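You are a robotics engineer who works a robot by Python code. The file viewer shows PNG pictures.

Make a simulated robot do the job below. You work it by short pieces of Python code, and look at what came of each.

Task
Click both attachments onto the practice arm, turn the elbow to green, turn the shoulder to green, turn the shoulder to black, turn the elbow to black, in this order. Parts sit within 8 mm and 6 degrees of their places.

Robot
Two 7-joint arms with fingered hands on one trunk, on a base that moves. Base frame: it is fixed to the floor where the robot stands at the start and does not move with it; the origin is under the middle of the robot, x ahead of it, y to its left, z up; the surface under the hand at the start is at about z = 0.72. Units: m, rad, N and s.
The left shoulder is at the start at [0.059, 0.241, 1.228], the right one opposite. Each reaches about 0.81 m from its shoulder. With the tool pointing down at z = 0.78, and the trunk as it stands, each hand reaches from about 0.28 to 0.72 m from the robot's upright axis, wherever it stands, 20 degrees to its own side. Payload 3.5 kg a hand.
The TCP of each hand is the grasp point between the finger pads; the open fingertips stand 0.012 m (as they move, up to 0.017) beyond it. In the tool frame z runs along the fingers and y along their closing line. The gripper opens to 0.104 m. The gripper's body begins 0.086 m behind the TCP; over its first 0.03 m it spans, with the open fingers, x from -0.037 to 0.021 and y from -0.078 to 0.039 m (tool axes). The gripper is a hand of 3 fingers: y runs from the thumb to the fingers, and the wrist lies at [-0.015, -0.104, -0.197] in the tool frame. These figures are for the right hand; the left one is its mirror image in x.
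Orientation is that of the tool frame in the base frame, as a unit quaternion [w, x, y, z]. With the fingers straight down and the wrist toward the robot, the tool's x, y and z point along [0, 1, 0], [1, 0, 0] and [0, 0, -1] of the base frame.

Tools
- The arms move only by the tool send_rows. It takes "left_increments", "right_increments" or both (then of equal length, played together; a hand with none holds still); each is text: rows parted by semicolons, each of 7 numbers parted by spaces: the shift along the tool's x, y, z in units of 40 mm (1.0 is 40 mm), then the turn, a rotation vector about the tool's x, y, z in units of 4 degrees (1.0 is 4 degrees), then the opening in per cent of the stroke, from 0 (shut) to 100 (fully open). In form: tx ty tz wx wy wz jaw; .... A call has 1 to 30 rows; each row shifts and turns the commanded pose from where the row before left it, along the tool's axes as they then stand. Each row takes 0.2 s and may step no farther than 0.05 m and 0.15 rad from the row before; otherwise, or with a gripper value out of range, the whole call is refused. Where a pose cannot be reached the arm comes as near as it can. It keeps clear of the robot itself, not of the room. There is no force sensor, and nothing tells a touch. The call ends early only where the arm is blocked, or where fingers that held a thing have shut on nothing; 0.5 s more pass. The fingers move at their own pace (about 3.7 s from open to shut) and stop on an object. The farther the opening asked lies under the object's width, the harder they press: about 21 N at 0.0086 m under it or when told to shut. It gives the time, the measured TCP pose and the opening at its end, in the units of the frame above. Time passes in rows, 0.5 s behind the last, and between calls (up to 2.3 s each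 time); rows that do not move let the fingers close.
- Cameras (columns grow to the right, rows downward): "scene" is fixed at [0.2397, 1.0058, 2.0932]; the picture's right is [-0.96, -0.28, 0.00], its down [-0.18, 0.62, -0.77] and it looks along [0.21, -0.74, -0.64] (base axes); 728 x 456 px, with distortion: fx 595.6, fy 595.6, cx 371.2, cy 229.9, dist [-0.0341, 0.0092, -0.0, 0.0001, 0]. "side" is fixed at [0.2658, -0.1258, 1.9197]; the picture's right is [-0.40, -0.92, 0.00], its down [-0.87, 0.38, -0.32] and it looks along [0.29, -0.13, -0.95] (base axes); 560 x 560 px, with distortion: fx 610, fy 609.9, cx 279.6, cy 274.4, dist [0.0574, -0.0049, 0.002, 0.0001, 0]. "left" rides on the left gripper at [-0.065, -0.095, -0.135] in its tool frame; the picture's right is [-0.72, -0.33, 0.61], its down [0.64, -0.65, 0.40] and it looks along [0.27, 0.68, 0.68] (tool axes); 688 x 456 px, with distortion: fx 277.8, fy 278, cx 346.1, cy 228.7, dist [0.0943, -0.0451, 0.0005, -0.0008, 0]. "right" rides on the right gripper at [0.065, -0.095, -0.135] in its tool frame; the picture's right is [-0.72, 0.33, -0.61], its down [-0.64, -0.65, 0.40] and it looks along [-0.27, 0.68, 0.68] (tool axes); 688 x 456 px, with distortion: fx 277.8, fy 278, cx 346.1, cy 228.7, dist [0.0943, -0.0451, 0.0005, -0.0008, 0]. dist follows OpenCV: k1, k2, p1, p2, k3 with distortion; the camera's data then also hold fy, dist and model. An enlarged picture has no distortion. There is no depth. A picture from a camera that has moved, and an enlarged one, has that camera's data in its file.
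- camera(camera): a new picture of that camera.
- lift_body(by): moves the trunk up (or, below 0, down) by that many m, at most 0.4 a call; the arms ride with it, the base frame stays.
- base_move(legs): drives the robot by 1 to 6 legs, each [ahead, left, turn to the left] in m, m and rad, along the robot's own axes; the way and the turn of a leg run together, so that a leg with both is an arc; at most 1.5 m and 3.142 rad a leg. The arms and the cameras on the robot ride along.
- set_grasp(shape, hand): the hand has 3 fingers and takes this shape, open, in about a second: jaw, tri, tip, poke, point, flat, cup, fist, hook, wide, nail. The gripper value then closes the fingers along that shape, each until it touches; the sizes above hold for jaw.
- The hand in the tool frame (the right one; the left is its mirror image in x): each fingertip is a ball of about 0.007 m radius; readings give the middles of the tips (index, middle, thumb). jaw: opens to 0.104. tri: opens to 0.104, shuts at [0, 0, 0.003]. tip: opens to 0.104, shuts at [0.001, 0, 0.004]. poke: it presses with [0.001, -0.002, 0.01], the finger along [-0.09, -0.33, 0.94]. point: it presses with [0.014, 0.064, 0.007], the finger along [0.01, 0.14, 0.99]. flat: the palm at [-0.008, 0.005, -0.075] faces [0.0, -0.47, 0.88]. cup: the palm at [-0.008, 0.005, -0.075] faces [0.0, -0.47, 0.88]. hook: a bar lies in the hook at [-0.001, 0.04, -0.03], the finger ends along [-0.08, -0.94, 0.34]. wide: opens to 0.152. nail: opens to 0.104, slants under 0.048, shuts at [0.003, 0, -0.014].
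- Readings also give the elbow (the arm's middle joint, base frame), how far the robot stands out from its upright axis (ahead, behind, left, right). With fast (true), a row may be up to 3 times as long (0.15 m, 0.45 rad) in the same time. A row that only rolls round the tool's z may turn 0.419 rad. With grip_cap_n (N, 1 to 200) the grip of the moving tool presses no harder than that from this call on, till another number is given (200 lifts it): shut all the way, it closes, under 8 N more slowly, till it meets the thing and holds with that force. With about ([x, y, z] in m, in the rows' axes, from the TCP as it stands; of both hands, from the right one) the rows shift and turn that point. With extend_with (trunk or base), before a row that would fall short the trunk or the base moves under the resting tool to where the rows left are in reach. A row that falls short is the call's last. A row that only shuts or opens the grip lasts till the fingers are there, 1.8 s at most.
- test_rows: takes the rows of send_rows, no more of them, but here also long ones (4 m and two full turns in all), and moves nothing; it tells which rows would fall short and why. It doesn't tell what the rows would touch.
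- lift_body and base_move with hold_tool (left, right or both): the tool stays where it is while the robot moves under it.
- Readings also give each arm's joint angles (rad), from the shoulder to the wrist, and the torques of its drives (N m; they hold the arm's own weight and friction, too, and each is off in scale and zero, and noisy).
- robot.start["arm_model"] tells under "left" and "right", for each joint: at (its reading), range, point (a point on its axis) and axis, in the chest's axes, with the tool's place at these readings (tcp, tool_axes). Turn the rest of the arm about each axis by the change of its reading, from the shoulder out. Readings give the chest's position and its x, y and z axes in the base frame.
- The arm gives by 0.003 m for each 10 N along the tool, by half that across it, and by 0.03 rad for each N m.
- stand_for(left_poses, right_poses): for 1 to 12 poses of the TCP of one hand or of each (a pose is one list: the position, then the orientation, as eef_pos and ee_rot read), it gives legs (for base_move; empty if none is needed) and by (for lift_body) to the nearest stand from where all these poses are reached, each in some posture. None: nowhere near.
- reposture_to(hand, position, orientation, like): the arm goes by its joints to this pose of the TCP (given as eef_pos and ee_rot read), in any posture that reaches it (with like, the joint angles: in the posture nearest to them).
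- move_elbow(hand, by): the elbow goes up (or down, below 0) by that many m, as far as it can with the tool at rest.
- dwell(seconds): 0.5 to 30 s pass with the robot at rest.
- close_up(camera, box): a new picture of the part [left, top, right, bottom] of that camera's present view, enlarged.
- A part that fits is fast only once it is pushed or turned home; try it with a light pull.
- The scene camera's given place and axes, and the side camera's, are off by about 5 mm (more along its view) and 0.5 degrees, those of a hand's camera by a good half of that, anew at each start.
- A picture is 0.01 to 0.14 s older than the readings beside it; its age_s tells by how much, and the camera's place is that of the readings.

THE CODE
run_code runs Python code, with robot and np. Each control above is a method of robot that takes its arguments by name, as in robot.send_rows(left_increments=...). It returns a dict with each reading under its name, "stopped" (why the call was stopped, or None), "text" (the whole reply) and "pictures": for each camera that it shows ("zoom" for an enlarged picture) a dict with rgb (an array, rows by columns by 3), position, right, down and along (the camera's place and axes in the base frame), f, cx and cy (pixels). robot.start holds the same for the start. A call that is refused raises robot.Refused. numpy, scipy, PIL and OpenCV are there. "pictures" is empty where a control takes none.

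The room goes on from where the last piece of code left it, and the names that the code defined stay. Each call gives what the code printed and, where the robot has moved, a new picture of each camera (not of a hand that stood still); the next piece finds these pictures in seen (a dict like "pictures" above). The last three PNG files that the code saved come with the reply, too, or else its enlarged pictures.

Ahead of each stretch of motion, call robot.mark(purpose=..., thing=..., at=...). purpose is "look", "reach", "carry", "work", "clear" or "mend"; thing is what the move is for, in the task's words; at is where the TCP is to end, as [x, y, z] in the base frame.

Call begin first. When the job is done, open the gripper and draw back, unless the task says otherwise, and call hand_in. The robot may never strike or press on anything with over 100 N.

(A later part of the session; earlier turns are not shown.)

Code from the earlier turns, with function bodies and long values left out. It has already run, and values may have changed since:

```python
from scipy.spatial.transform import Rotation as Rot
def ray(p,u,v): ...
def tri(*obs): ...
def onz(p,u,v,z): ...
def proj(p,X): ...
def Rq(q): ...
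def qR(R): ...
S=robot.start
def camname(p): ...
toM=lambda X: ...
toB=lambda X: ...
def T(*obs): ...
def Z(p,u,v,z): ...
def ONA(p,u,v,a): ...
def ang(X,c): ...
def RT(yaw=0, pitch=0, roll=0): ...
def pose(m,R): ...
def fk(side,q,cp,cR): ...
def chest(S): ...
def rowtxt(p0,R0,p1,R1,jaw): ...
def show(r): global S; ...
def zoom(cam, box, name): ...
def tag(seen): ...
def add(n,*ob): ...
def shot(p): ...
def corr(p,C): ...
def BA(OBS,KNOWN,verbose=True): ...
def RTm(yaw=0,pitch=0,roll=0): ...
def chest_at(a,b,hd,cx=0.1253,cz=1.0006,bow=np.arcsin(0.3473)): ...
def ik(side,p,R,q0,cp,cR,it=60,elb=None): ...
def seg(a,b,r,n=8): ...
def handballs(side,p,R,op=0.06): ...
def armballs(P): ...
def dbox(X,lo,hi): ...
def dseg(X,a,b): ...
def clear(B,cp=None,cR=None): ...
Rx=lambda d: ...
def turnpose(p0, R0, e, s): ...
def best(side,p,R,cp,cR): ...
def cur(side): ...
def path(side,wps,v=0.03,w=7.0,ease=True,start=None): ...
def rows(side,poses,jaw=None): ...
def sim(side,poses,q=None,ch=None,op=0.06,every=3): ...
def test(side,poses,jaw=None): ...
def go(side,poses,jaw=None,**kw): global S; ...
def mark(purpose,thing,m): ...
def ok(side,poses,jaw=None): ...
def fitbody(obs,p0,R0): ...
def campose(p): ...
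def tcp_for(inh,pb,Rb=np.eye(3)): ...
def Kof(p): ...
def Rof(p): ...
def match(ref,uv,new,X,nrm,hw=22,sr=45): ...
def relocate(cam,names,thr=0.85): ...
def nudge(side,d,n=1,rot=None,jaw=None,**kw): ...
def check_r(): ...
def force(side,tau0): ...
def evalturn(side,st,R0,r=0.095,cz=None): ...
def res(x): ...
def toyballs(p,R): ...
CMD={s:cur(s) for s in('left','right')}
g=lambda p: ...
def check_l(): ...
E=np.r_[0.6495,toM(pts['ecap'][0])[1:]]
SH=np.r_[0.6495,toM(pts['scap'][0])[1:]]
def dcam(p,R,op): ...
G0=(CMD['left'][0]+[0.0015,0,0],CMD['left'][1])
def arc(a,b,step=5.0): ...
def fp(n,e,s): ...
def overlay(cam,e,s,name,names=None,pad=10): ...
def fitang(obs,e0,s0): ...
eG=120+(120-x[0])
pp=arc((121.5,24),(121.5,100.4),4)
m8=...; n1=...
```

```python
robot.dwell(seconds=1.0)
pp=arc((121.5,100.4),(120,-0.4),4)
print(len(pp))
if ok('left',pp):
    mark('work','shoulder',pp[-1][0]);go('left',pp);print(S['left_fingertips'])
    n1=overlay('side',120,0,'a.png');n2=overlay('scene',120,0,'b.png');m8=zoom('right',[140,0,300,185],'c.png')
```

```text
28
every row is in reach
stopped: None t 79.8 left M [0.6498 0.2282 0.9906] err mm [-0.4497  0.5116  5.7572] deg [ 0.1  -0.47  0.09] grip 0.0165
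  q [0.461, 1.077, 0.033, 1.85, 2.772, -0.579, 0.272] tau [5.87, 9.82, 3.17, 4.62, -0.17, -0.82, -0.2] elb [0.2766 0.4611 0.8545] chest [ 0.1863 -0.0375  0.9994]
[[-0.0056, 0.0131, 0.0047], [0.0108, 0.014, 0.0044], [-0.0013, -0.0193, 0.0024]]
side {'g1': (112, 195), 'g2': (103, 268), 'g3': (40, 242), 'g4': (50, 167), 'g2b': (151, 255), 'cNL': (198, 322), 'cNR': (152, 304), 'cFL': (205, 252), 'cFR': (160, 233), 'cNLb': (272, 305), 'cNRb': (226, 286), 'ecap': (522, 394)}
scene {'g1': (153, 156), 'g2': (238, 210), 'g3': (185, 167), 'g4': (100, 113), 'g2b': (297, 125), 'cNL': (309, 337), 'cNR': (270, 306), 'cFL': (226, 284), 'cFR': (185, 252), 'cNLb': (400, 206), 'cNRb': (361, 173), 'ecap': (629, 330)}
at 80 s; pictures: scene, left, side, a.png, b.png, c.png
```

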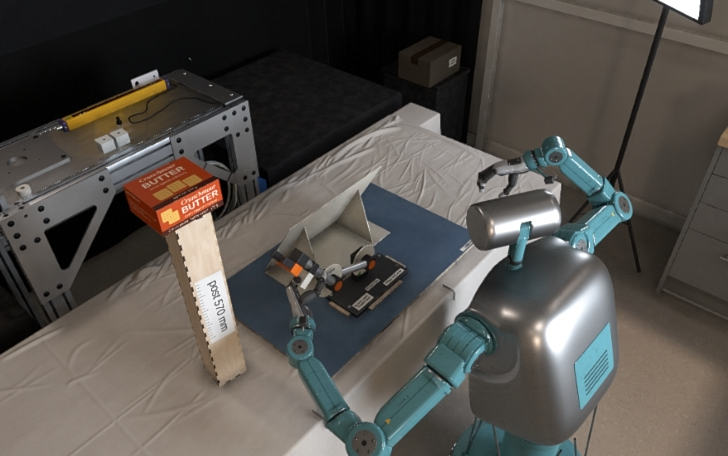

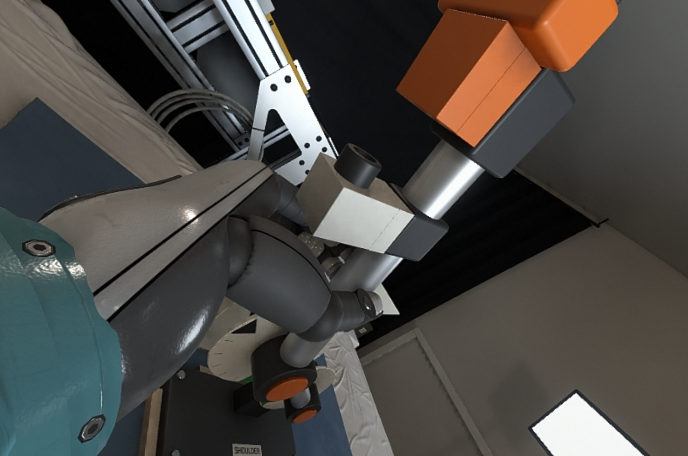

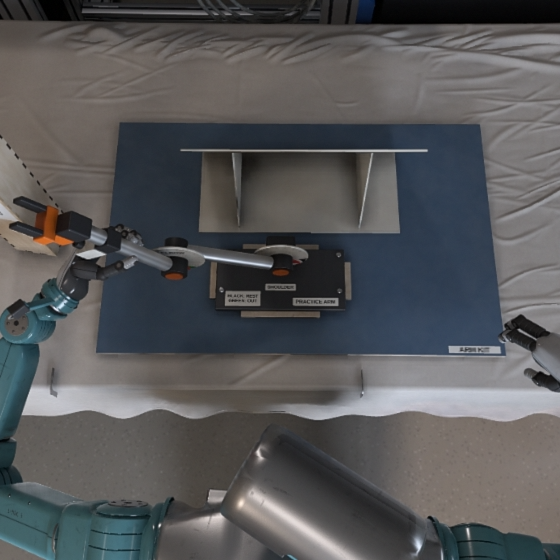

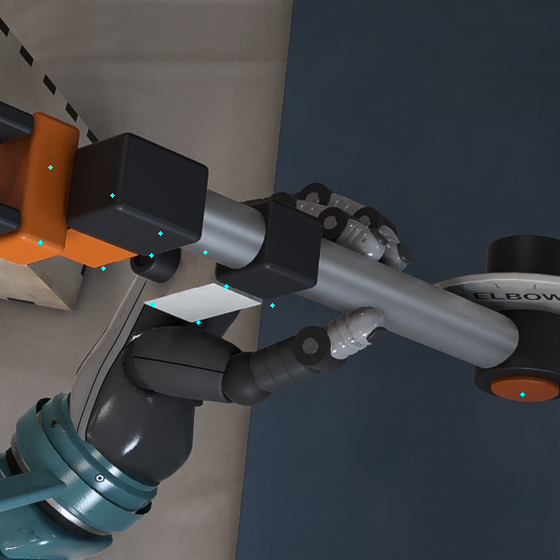

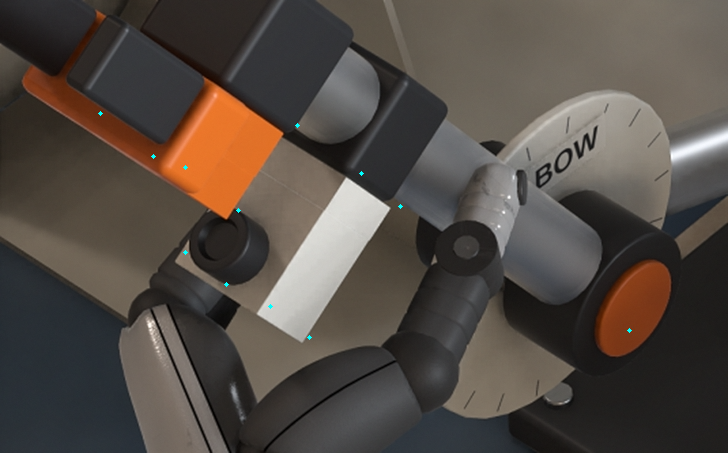

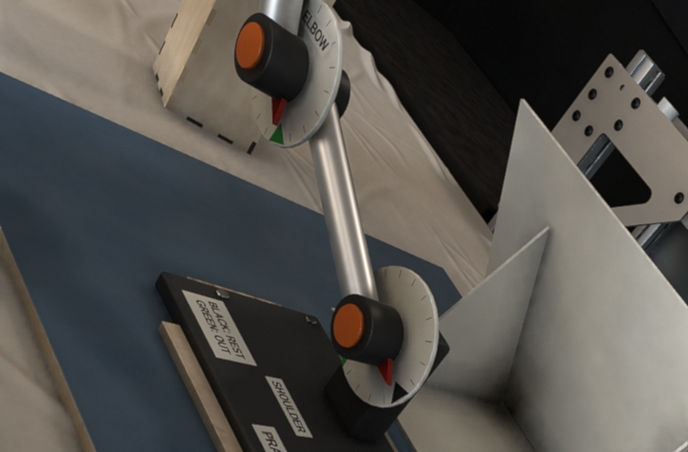

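```python
x=fitang([(n1,'cNL',(192,321)),(n1,'cNR',(143,303)),(n1,'cNLb',(263,303)),(n1,'ecap',(524,389)),(n2,'g2',(227,219)),(n2,'g2b',(283,131)),(n2,'cNL',(302,342)),(n2,'cNR',(257,314)),(n2,'cNLb',(390,208)),(n2,'cNRb',(347,178)),(n2,'ecap',(636,309))],120,0)
p,R=cur('left')
# the hand's place on the forearm now, taken back to the rest pose
def back(p,R,e,s):
    p=SH+Rx(-s)@(p-SH);R=Rx(-s)@R;return E+Rx(e)@(p-E),Rx(e)@R
pn,Rn=back(p,R,*x);print((pn-G0[0])*1000,np.degrees(Rot.from_matrix(Rn@G0[1].T).as_rotvec()))
force('left',np.array([10.9,10.8,8.6,2.8,1.65,0.85,0.36]))
```

```text
elbow, shoulder [124.8857   2.008 ] res [0.4 0.7 0.1 0.4 1.  1.1 0.7 1.2 0.6 0.8 0.5]
[-0.4497 -0.0765 -0.2079] [ 2.5818  0.1689 -0.4537]
force by hand (M) [ -4.2  -6.8 -11.3]
at 80 s; pictures: none, as the robot has not moved
```

```python
pp=[turnpose(*G0,*k) for k in((119.3,-1.4),(118.5,-2.4),(117,-2.2),(115.7,-1.5),(115.2,-1.2))]
if ok('left',pp):
    mark('work','shoulder',pp[-1][0]);go('left',pp);force('left',np.array([10.9,10.8,8.6,2.8,1.65,0.85,0.36]))
    n1=overlay('side',120,0,'a.png');n2=overlay('scene',120,0,'b.png');m8=zoom('right',[140,0,300,185],'c.png')
```

```text
every row is in reach
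stopped: None t 81.2 left M [0.6493 0.2201 0.9886] err mm [-0.9459 -2.4353  3.0589] deg [-0.48  0.14  0.21] grip 0.0128
  q [0.476, 1.045, 0.066, 1.871, 2.573, -0.595, 0.431] tau [8.22, 11.01, 4.36, 3.31, -0.01, 0.62, -0.18] elb [0.2794 0.4597 0.8491] chest [ 0.1846 -0.0371  0.9992]
force by hand (M) [ 5.7 -8.6 -6.2]
side {'g1': (112, 195), 'g2': (103, 268), 'g3': (40, 242), 'g4': (50, 167), 'g2b': (151, 255), 'cNL': (198, 322), 'cNR': (152, 304), 'cFL': (205, 252), 'cFR': (160, 233), 'cNLb': (272, 305), 'cNRb': (226, 286), 'ecap': (522, 394)}
scene {'g1': (153, 156), 'g2': (238, 210), 'g3': (185, 167), 'g4': (100, 113), 'g2b': (297, 125), 'cNL': (309, 337), 'cNR': (270, 306), 'cFL': (226, 284), 'cFR': (185, 252), 'cNLb': (400, 206), 'cNRb': (361, 173), 'ecap': (629, 330)}
at 81 s; pictures: scene, left, side, a.png, b.png, c.png
```

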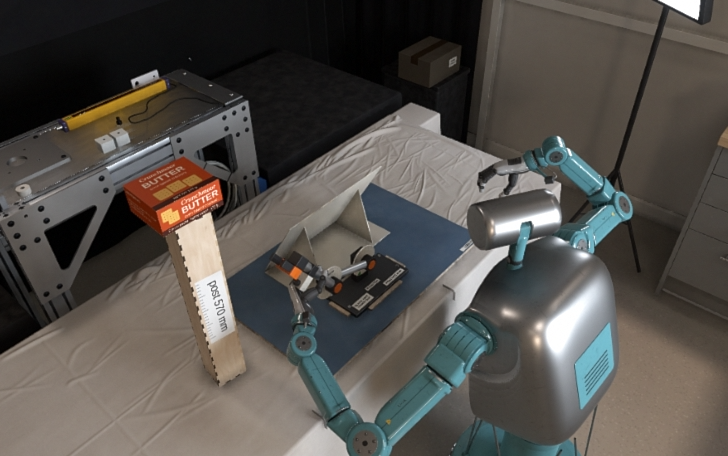

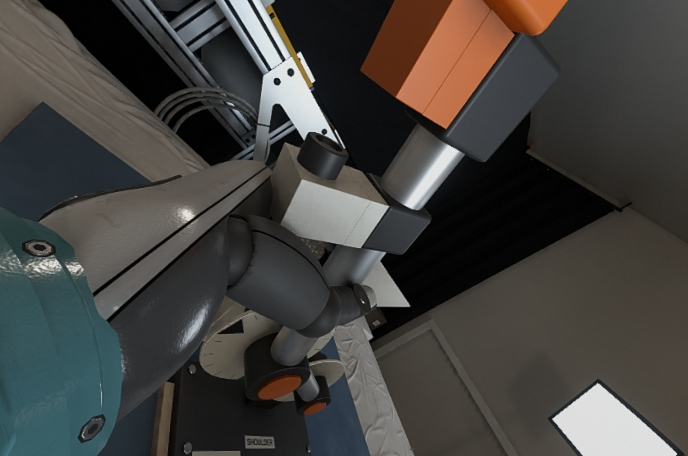

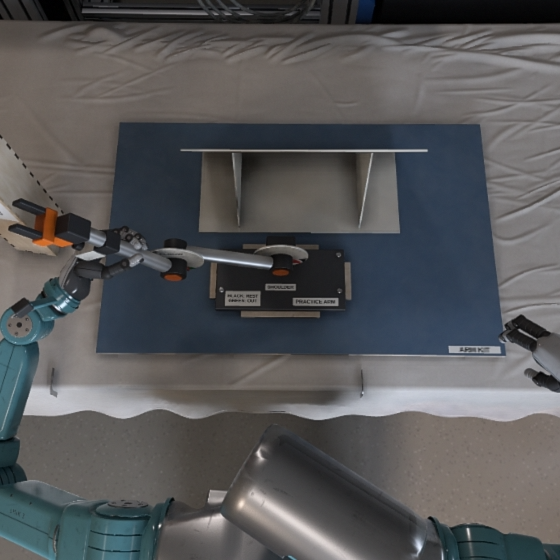

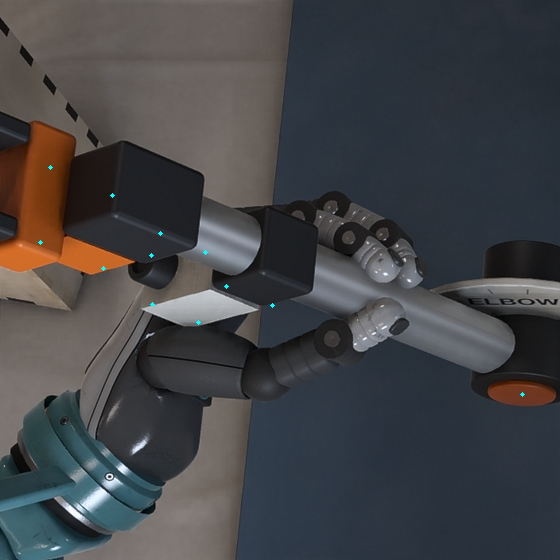

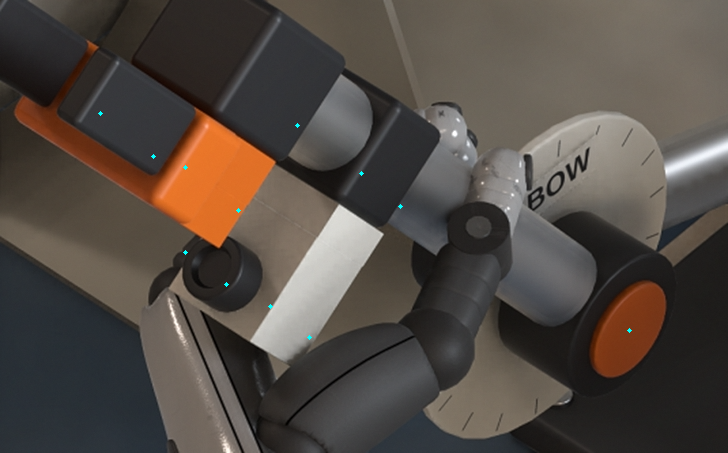

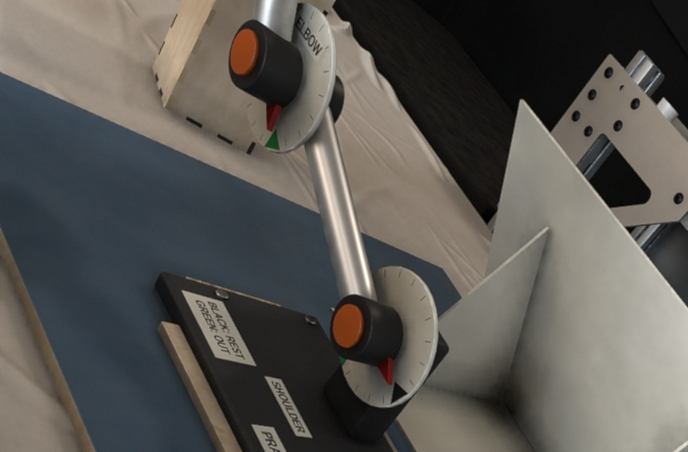

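```python
x=fitang([(n1,'cNR',(141,309)),(n1,'cNLb',(260,307)),(n1,'ecap',(522,394)),(n2,'g2',(220,247)),(n2,'g2b',(275,160)),(n2,'cNR',(251,342)),(n2,'cNLb',(383,233)),(n2,'cNRb',(340,204)),(n2,'ecap',(629,329))],120,0)
p,R=cur('left');pn,Rn=back(p,R,*x);print((pn-G0[0])*1000,np.degrees(Rot.from_matrix(Rn@G0[1].T).as_rotvec()),S['left_fingertips'],'gap to toy camera',dcam(pn,Rn,0.013))
FREE=[([1.909,-0.009,-0.852,1.213,0.859,-2.011,0.897],[14.35,1.92,3.2,1.78,-0.53,0.5,0.05],0.109),([2.328,0.157,-1.073,1.553,1.293,-2.011,1.272],[12.4,2.1,3.85,-0.1,-0.65,0.32,0.04],.355),
([2.091,0.955,-1.356,1.63,1.272,-1.262,0.712],[12.63,0.05,5.02,0.92,-0.56,0.71,0.08],.355),([1.817,0.56,-1.323,0.726,1.492,-0.86,0.014],[17.58,1.13,3.58,2.58,0.06,0.69,0.12],.355),
([1.742,0.459,-1.274,0.543,1.522,-0.789,-0.122],[17.48,1.78,2.3,2.61,0.11,0.72,0.13],.355),([2.356,0.742,-1.299,1.855,1.367,-1.627,1.211],[11.5,-1.37,4.43,-0.57,-0.74,0.54,0.11],.355),
([2.222,0.393,-1.436,1.874,1.143,-1.592,1.576],[13.31,0.13,5.15,-0.51,-0.87,0.31,0.09],.355),([2.217,0.565,-1.553,1.948,1.192,-1.719,1.309],[12.99,0.73,5.02,-0.14,-0.74,0.01,0.13],.355)]
def greg(q,bow):
    cp,cR=chest_at(0.0616,-0.0268,-3.47,bow=bow);t,Rt_,P,A=fk('left',q,cp,cR);cols=[]
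    for X,n in((P[2],2),(P[3],3),(P[5],4),(t,6)):
        c=np.cross(A,X-P)[:,2];c[n:]=0;cols.append(c)
    return np.array(cols).T,np.cross(A,t-P),Rt_
Am=np.vstack([np.c_[greg(q,b)[0],np.eye(7)] for q,t,b in FREE]+[np.c_[np.zeros((7,4)),np.eye(7)]]);bm=np.r_[np.concatenate([t for q,t,b in FREE]),np.zeros(7)]
gw=np.linalg.lstsq(Am,bm,rcond=None)[0];print(gw,np.std(Am@gw-bm))
def ftool(q=None,tau=None):
    q=q or S['left_joint angles'];tau=tau or S['left_joint torques']
    Gm,J,Rt_=greg(q,.355);F=np.linalg.lstsq(J,np.array(tau)-Gm@gw[:4]-gw[4:],rcond=None)[0];return (Rt_.T@F).round(1)
print('e25',ftool([2.164,0.829,-1.365,2.002,1.323,-1.459,1.318],[15.99,-1.92,8.68,-1.4,-1.46,1.77,0.43]))
print('e120',ftool([0.452,1.031,0.047,1.852,2.735,-0.578,0.298],[10.76,10.91,8.84,3.12,1.6,1.03,0.38]))
print('s24',ftool([1.295,1.265,-0.548,1.984,2.018,-0.571,1.117],[13.14,4.53,7.79,1.13,0.86,2.72,0.51]))
print('s100',ftool([2.466,-0.237,-1.449,0.927,1.422,-1.543,1.293],[17.0,2.91,6.49,-0.32,-0.88,3.09,0.64]))
print('s0',ftool([0.461,1.077,0.033,1.85,2.772,-0.579,0.272],[5.87,9.82,3.17,4.62,-0.17,-0.82,-0.2]));print('now',ftool())
m12=zoom('side',[62,200,155,293],'a.png');m13=zoom('left',[220,110,440,350],'b.png')
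```

```text
elbow, shoulder [123.404    0.1102] res [0.7 0.8 0.3 1.  0.8 1.3 0.6 0.8 0.1]
[ -0.9459   2.1679 -11.9621] [ 6.4123 -0.2485  0.015 ] [[-0.0061, 0.0075, 0.002], [0.0117, 0.0098, 0.0039], [0.0004, -0.0125, 0.0017]] gap to toy camera 0.001
[67.6845  5.0394 12.9562  5.006   0.0884  0.6775 -0.5682  1.093  -0.1782  0.0907  0.0833] 0.27643971354415525
e25 [-6.   2.9 -7.9]
e120 [-9.6  1.8 -1.1]
s24 [-10.2   4.1   4.5]
s100 [-10.8   0.3  -6.7]
s0 [ 3.7 -1.5  2.8]
now [-0.9  5.8  4.4]
at 81 s; pictures: a.png, b.png
```

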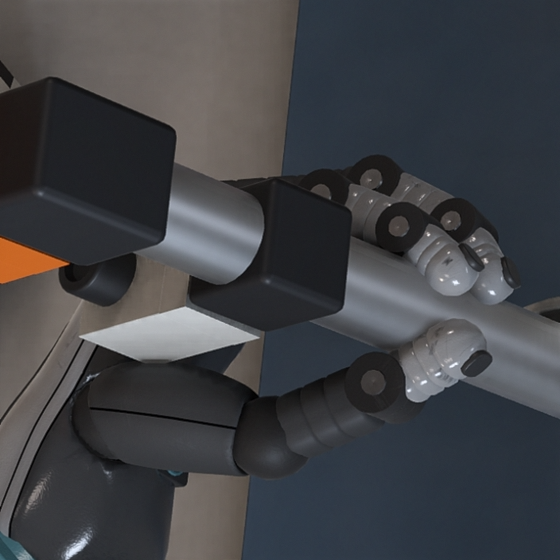

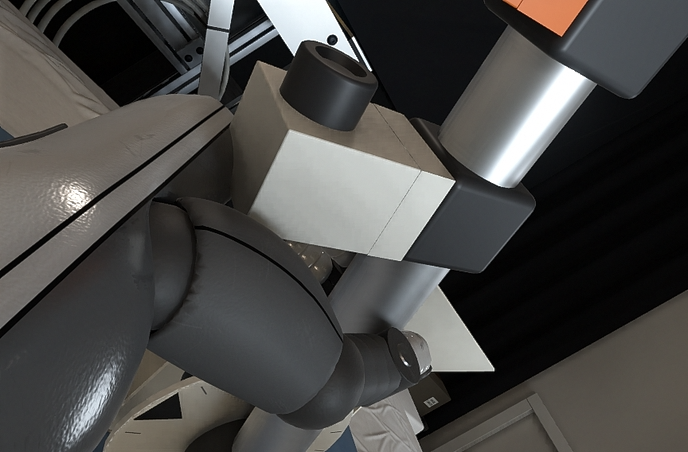

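```python
e1=123.4
G0=(np.array([0.6497,0.0785,E[2]+0.0065]),RTm(0,0,10))
tg=turnpose(*G0,e1,0)
pc,Rc=CMD['left'];pm,Rm=cur('left');rel=(pc+0.7*(pm-pc),Rc)
pp=[rel,rel]+path('left',[tg],v=0.006,w=3,start=rel)
jw=[0]+[33]*(len(pp)-1)
if ok('left',pp,jw):
    mark('mend','practice arm (forearm)',tg[0]);go('left',pp,jw);print(ftool())
    n1=overlay('side',e1,0,'a.png');n2=overlay('scene',e1,0,'b.png');m13=zoom('left',[220,110,440,350],'c.png')
    p,R=cur('left');pn,Rn=back(p,R,e1,0);print(pn+np.array(S['left_fingertips'])@Rn.T-E)
    print('tcp by cam',back(toM(m13['position'])-R@[-.065,-.095,-.135],R,e1,0)[0]-E,pn-E)
```

```text
every row is in reach
stopped: None t 83.8 left M [0.6506 0.2336 0.981 ] err mm [ 0.8582 -2.2235  1.59  ] deg [ 0.02 -0.11  0.08] grip 0.0336
  q [0.459, 0.834, 0.168, 1.829, 2.478, -0.688, 0.496] tau [6.89, 9.73, 4.07, 4.63, 0.47, 0.25, 0.01] elb [0.2807 0.424  0.7972] chest [ 0.1864 -0.0368  0.999 ]
[-0.1 -1.3 -0.5]
side {'g1': (110, 200), 'g2': (101, 270), 'g3': (36, 246), 'g4': (46, 174), 'g2b': (143, 257), 'cNL': (200, 321), 'cNR': (153, 304), 'cFL': (208, 253), 'cFR': (162, 235), 'cNLb': (267, 303), 'cNRb': (220, 285), 'ecap': (523, 385)}
scene {'g1': (155, 162), 'g2': (236, 214), 'g3': (181, 179), 'g4': (99, 127), 'g2b': (290, 130), 'cNL': (314, 324), 'cNR': (273, 299), 'cFL': (234, 273), 'cFR': (192, 247), 'cNLb': (397, 195), 'cNRb': (357, 168), 'ecap': (633, 289)}
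[[ 0.0252 -0.1036 -0.0013]
 [ 0.0248 -0.0859  0.0017]
 [-0.0244 -0.0972  0.0009]]
tcp by cam [ 0.0008 -0.0973  0.0048] [ 0.0011 -0.0981  0.0038]
at 84 s; pictures: scene, left, side, a.png, b.png, c.png
```

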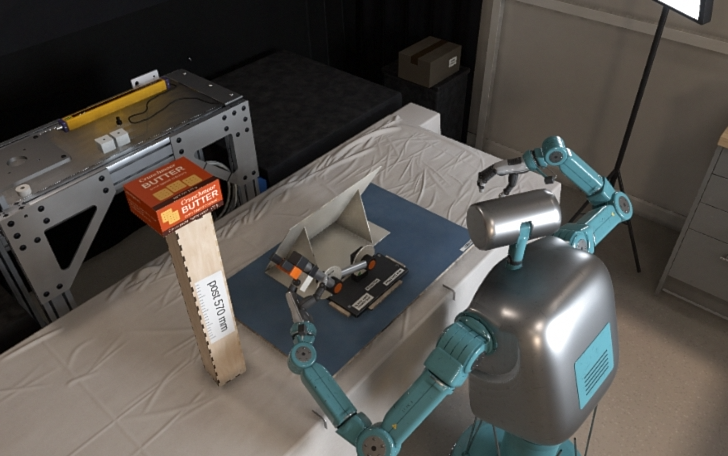

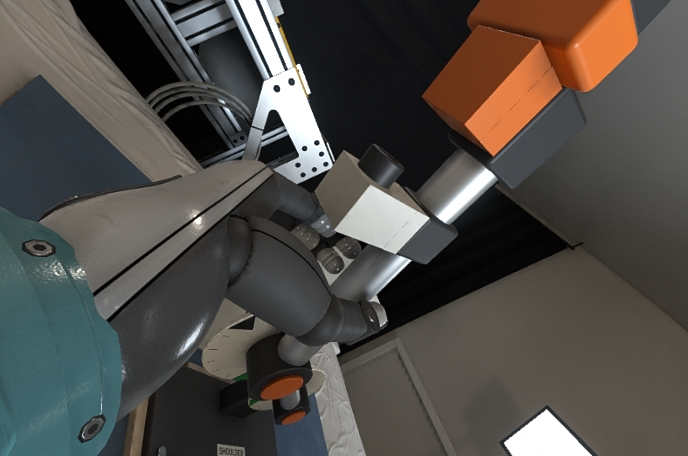

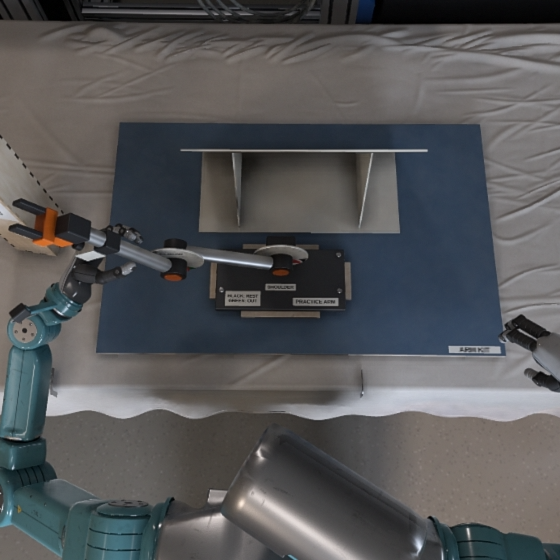

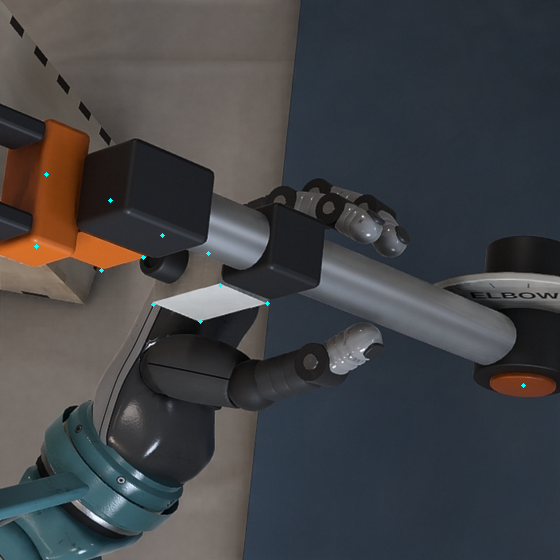

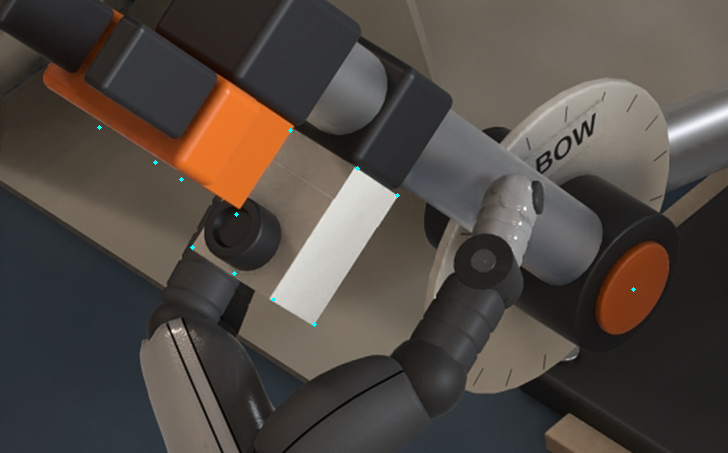

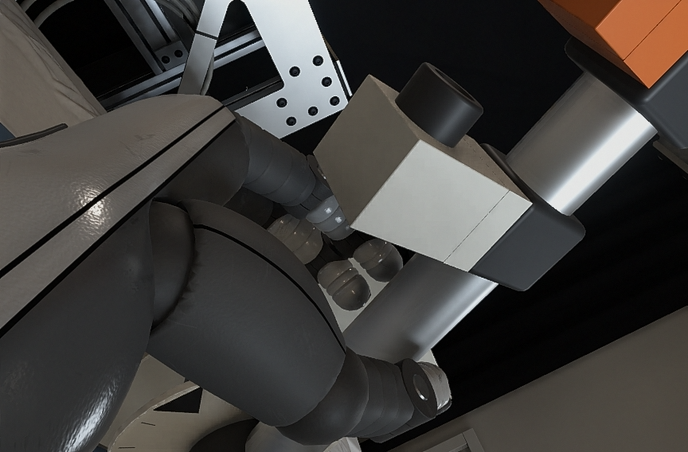

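```python
CMD['left']=turnpose(np.array([0.6504,0.0788,E[2]+0.0044]),G0[1],e1,0)
G0=(np.array([0.6500,0.0788,E[2]+0.007]),G0[1]);tg=turnpose(*G0,e1,0)
mark('mend','practice arm (forearm)',tg[0]);go('left',[tg,tg],[28,0]);print(ftool(),S['left_fingertips'])
m14=zoom('left',[230,0,630,300],'a.png')
pp=arc((e1,0),(100,-0.3),4)
if S['left_grip_width']>0.013 and ok('left',pp):
    mark('work','elbow',G0[0]);go('left',pp);print(ftool(),S['left_fingertips'])
    m15=zoom('left',[230,0,630,300],'b.png');n2=overlay('scene',100,0,'c.png')
```

```text
stopped: None t 85.4 left M [0.6485 0.2354 0.9808] err mm [-1.545  -0.6684  1.9157] deg [-0.06 -0.06  0.11] grip 0.0179
  q [0.452, 0.834, 0.176, 1.829, 2.482, -0.693, 0.492] tau [8.23, 8.71, 3.03, 4.19, 0.21, 0.08, -0.02] elb [0.281  0.4275 0.7971] chest [ 0.1864 -0.0368  0.999 ]
[0.2 6.  5.1] [[-0.005, 0.016, 0.0042], [0.0101, 0.0161, 0.0041], [-0.0004, -0.0183, 0.0032]]
every row is in reach
stopped: None t 87.4 left M [0.6485 0.2049 0.9984] err mm [-1.47    3.6919  3.3425] deg [-0.17  0.02  0.14] grip 0.0178
  q [0.604, 1.175, 0.009, 1.913, 2.3, -0.632, 0.658] tau [7.22, 10.57, 2.36, 4.49, 0.03, -0.07, 0.03] elb [0.2917 0.4774 0.8867] chest [ 0.1857 -0.036   0.999 ]
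[1.6 2.4 8.1] [[-0.005, 0.016, 0.0042], [0.0101, 0.0161, 0.0041], [-0.0004, -0.0183, 0.0032]]
scene {'g1': (264, 117), 'g2': (321, 151), 'g3': (306, 99), 'g4': (248, 65), 'g2b': (367, 108), 'cNL': (327, 276), 'cNR': (315, 236), 'cFL': (270, 241), 'cFR': (258, 202), 'cNLb': (397, 207), 'cNRb': (386, 168), 'ecap': (479, 388)}
at 87 s; pictures: scene, left, side, a.png, b.png, c.png
```

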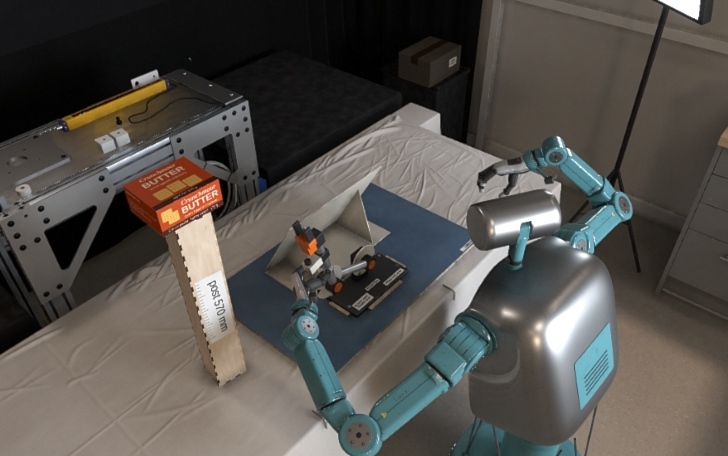

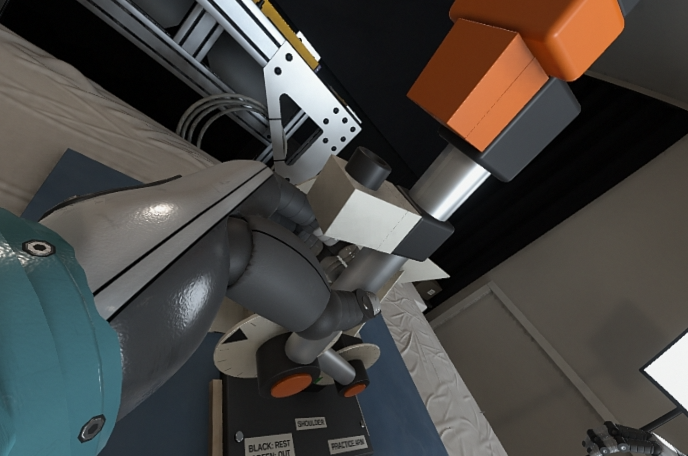

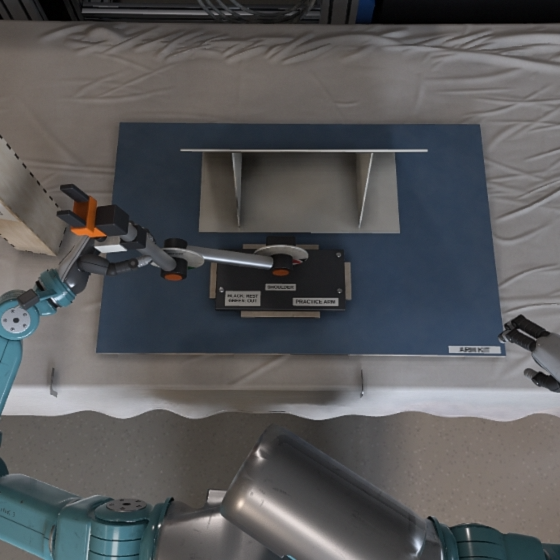

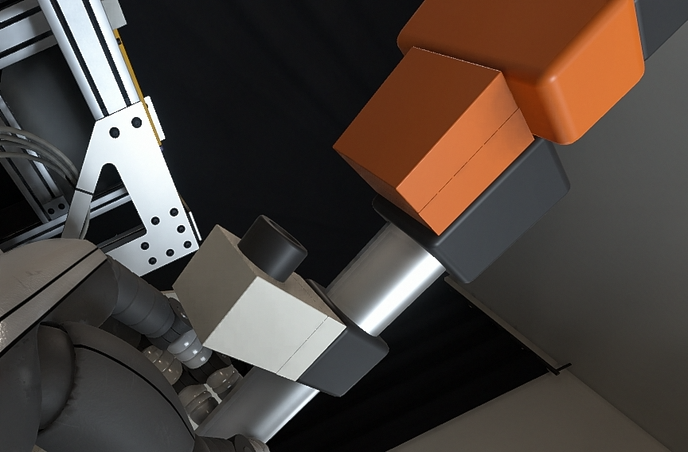

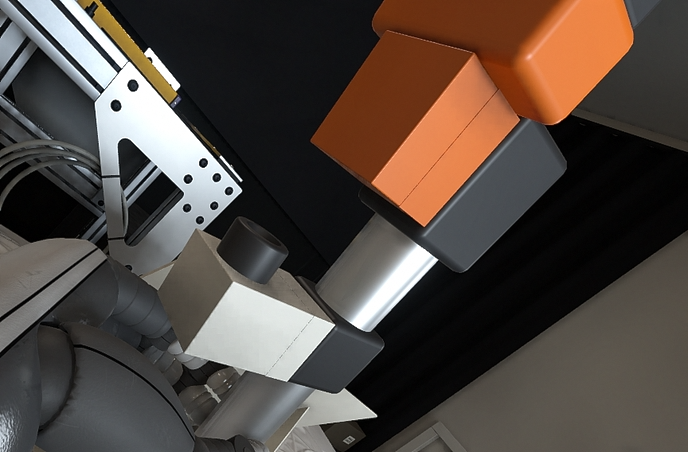

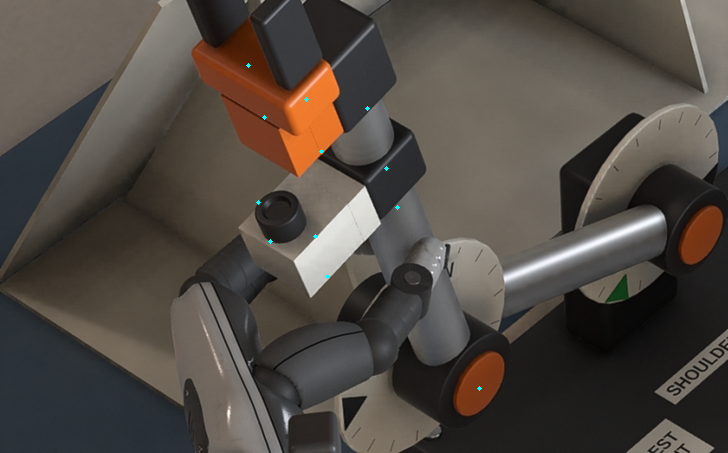

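```python
pp=arc((100,-0.3),(0,-0.5),5)
sim('left',pp,every=0,op=0.02)
if ok('left',pp):
    mark('work','elbow',G0[0]);go('left',pp);print(ftool(),S['left_fingertips'])
    m15=zoom('left',[230,0,630,300],'a.png');n1=overlay('side',0,0,'b.png')
    got=relocate('right',['pa1','pa2','pa3','pa4','sh1','sh2','boltNR','boltNL','wtop','scap']);n3=overlay('right',0,0,'c.png',pad=25)
```

```text
{'elb': (0.022, 13), 'fore': (-0.014, 21)}
every row is in reach
stopped: None t 92.3 left M [0.6496 0.0776 0.9077] err mm [-0.3522 -1.8591  0.2901] deg [ 0.37  0.02 -0.24] grip 0.0172
  q [2.089, 0.576, -1.379, 1.953, 1.126, -1.805, 1.257] tau [13.8, 1.8, 3.85, -0.26, -0.91, -0.74, 0.02] elb [0.4917 0.3276 1.0386] chest [ 0.1847 -0.0376  0.9995]
[ 4.1 -0.2 -0.1] [[-0.0051, 0.0152, 0.0036], [0.0112, 0.0143, 0.0047], [-0.0004, -0.0183, 0.0032]]
side {'g1': (456, 239), 'g2': (456, 301), 'g3': (523, 302), 'g4': (522, 239), 'g2b': (455, 320), 'cNL': (320, 291), 'cNR': (374, 291), 'cFL': (321, 227), 'cFR': (375, 227), 'cNLb': (324, 320), 'cNRb': (376, 320), 'ecap': (37, 330)}
right shot corr deg [ 0.03 -0.11  0.01] mm(M) [-0.2  0.6  0.3] [('pa1', 0.99, 0.3), ('pa2', 0.99, 0.2), ('pa3', 0.99, 0.1), ('pa4', 0.99, 0.2), ('sh1', 0.98, 0.8), ('sh2', 0.98, 0.1), ('boltNR', 0.97, 0.0), ('boltNL', 0.97, 0.3), ('wtop', 0.99, 0.2), ('scap', 0.97, 0.3)]
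right {'g1': (473, 307), 'g2': (417, 277), 'g3': (450, 327), 'g4': (506, 355), 'g2b': (383, 328), 'cNL': (369, 153), 'cNR': (395, 190), 'cFL': (427, 190), 'cFR': (452, 226), 'cNLb': (319, 236), 'cNRb': (343, 272), 'ecap': (182, 79)}
at 92 s; pictures: scene, left, side, a.png, b.png, c.png
```

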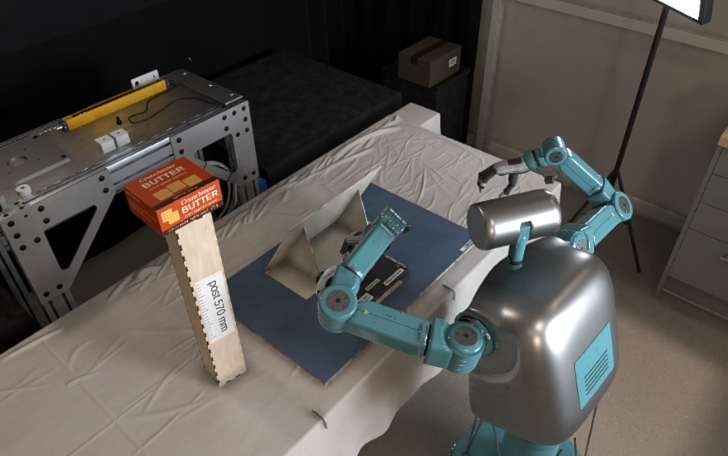

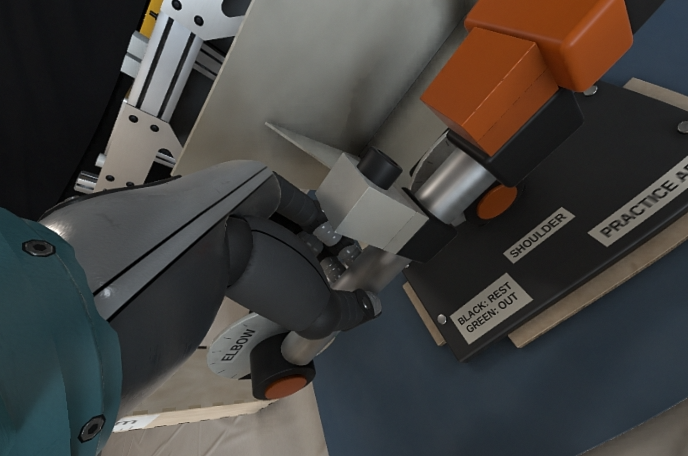

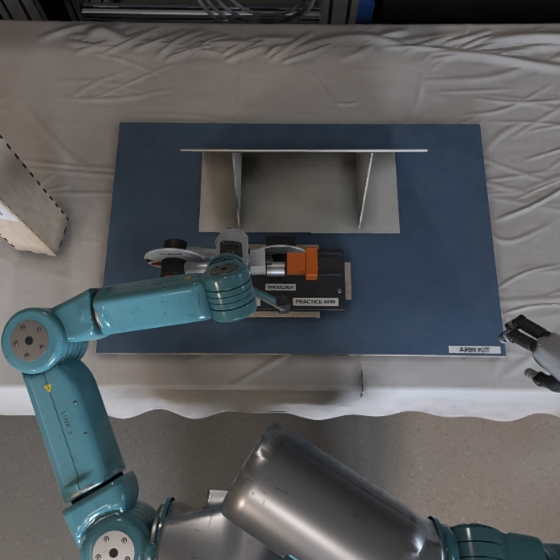

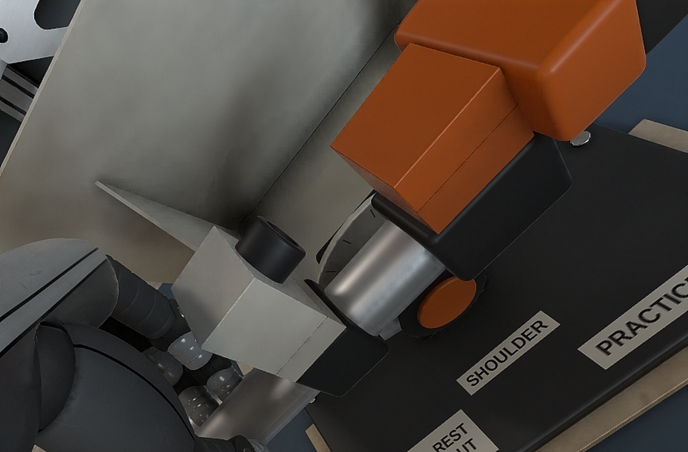

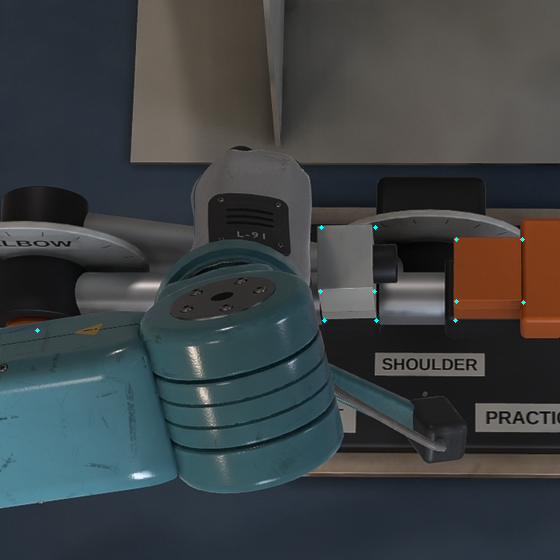

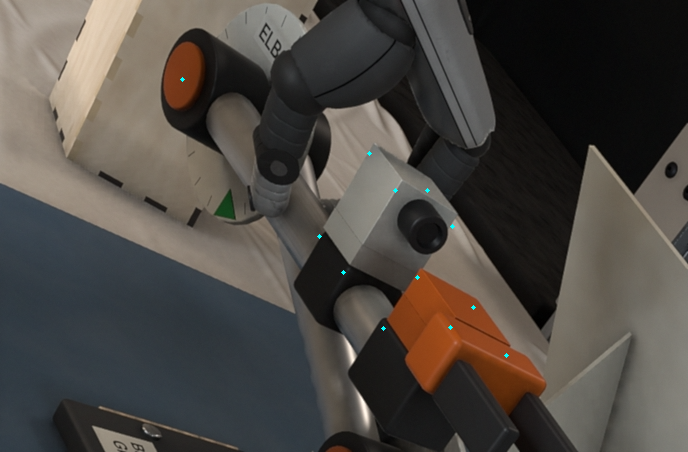

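```python
fitang([(n3,'g2',(422,269)),(n3,'cNL',(374,144)),(n3,'cNLb',(324,229)),(n3,'ecap',(184,75)),(n3,'g1',(478,299))],0,0)
mark('work','elbow',CMD['left'][0]+[0,0,-0.0035])
nudge('left',[0,0.001,-0.0035],3);print(ftool())
p,R=CMD['left'];end=np.array([0.53,0.25,1.03])
pp=[(p,R)]+path('left',[(p+[0,0.002,0.05],RTm(0,0,7)),([0.61,0.12,1.01],RTm(0,0,3)),(end,RTm(5,0,0))],v=0.025)
sim('left',pp,every=0,op=0.05);print(min(dcam(*k,0.045) for k in pp))
jw=[45,45,45,45]+[60]*(len(pp)-4)
if ok('left',pp,jw):
    mark('clear','practice arm',end);go('left',pp,jw)
    n1=overlay('side',0,0,'a.png',pad=35);n3=overlay('right',0,0,'b.png',pad=65);m16=zoom('left',[370,20,688,260],'c.png')
```

```text
elbow, shoulder [1.3219 0.5993] res [0.4 0.6 0.1 0.4 0.4]
stopped: None t 93.1 left M [0.6492 0.0771 0.9054] err mm [-0.7811 -3.3748  1.4901] deg [ 0.14 -0.11 -0.32] grip 0.0171
  q [2.084, 0.579, -1.381, 1.957, 1.119, -1.801, 1.258] tau [11.58, 3.05, 2.83, 0.41, -0.7, -1.07, -0.06] elb [0.4907 0.3323 1.0394] chest [ 0.1843 -0.0378  0.9996]
[ 5.9 -1.7  4. ]
{'elb': (0.021, 0), 'fore': (0.0, 0)}
0.022
every row is in reach
stopped: None t 97.6 left M [0.5312 0.2504 1.0301] err mm [1.1726 0.3547 0.1   ] deg [ 0.06  0.1  -0.12] grip 0.0606
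  q [2.485, 1.222, -1.227, 2.189, 1.655, -1.878, 1.077] tau [8.3, -4.37, 2.95, -1.74, -0.51, 0.29, 0.18] elb [0.3366 0.4694 1.0724] chest [ 0.1847 -0.0372  0.9994]
side {'g1': (413, 249), 'g2': (412, 296), 'g3': (463, 296), 'g4': (462, 249), 'g2b': (412, 310), 'cNL': (310, 288), 'cNR': (351, 288), 'cFL': (311, 240), 'cFR': (351, 240), 'cNLb': (313, 310), 'cNRb': (352, 311), 'ecap': (97, 317)}
right {'g1': (440, 233), 'g2': (398, 210), 'g3': (423, 247), 'g4': (465, 269), 'g2b': (372, 248), 'cNL': (361, 115), 'cNR': (381, 143), 'cFL': (406, 143), 'cFR': (425, 170), 'cNLb': (323, 178), 'cNRb': (341, 206), 'ecap': (219, 58)}
at 98 s; pictures: scene, left, side, a.png, b.png, c.png
```

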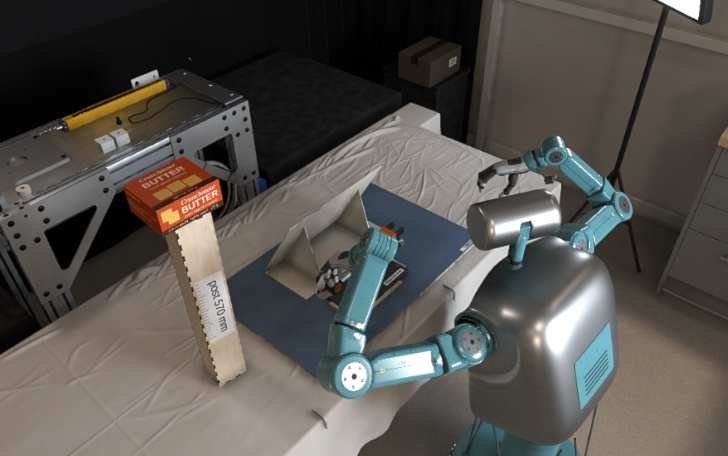

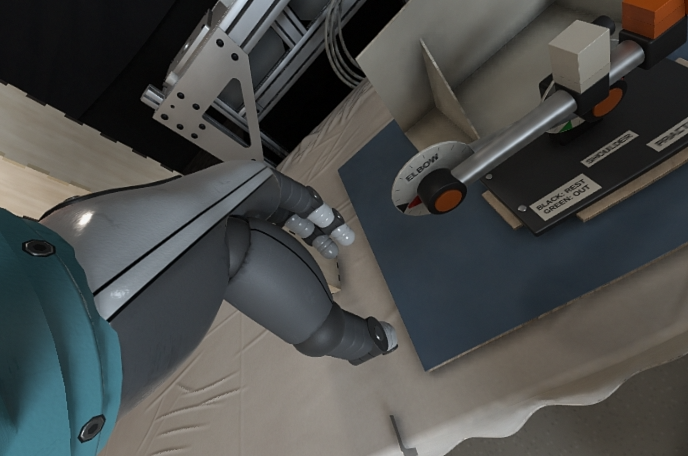

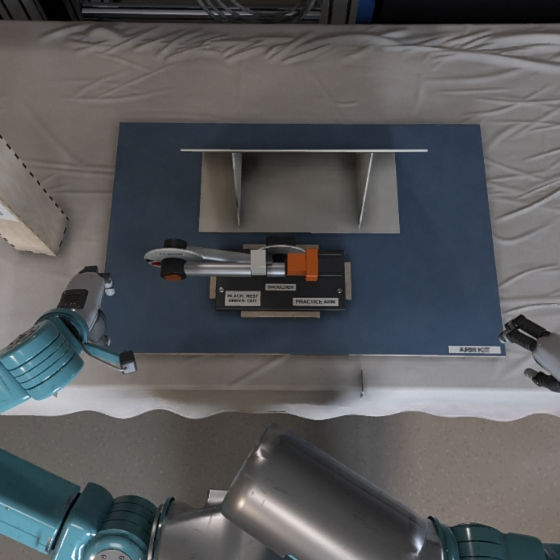

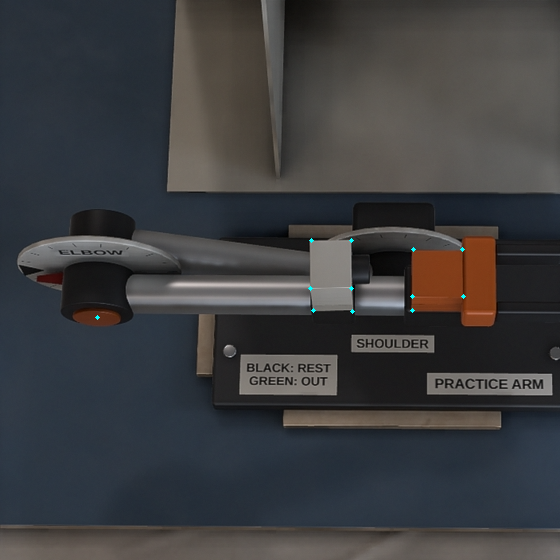

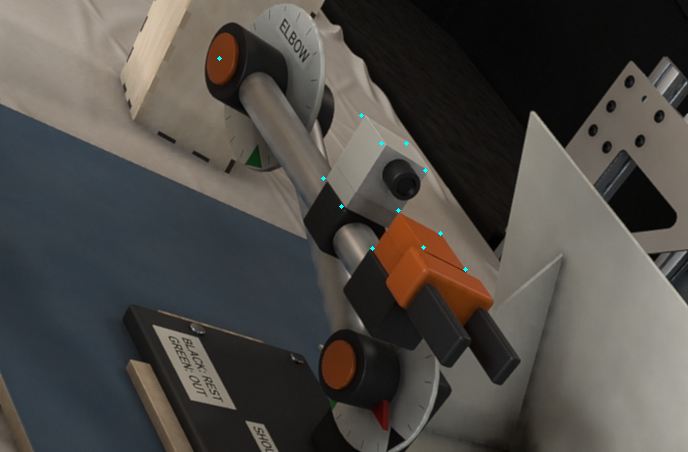

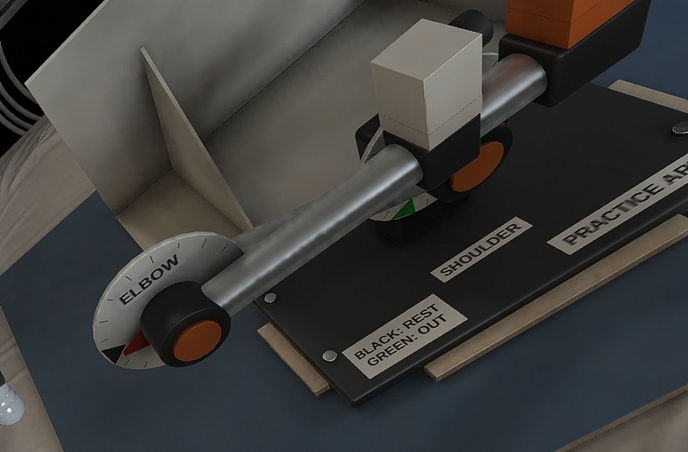

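Request:
hand_in()

```text
Handed in.
```

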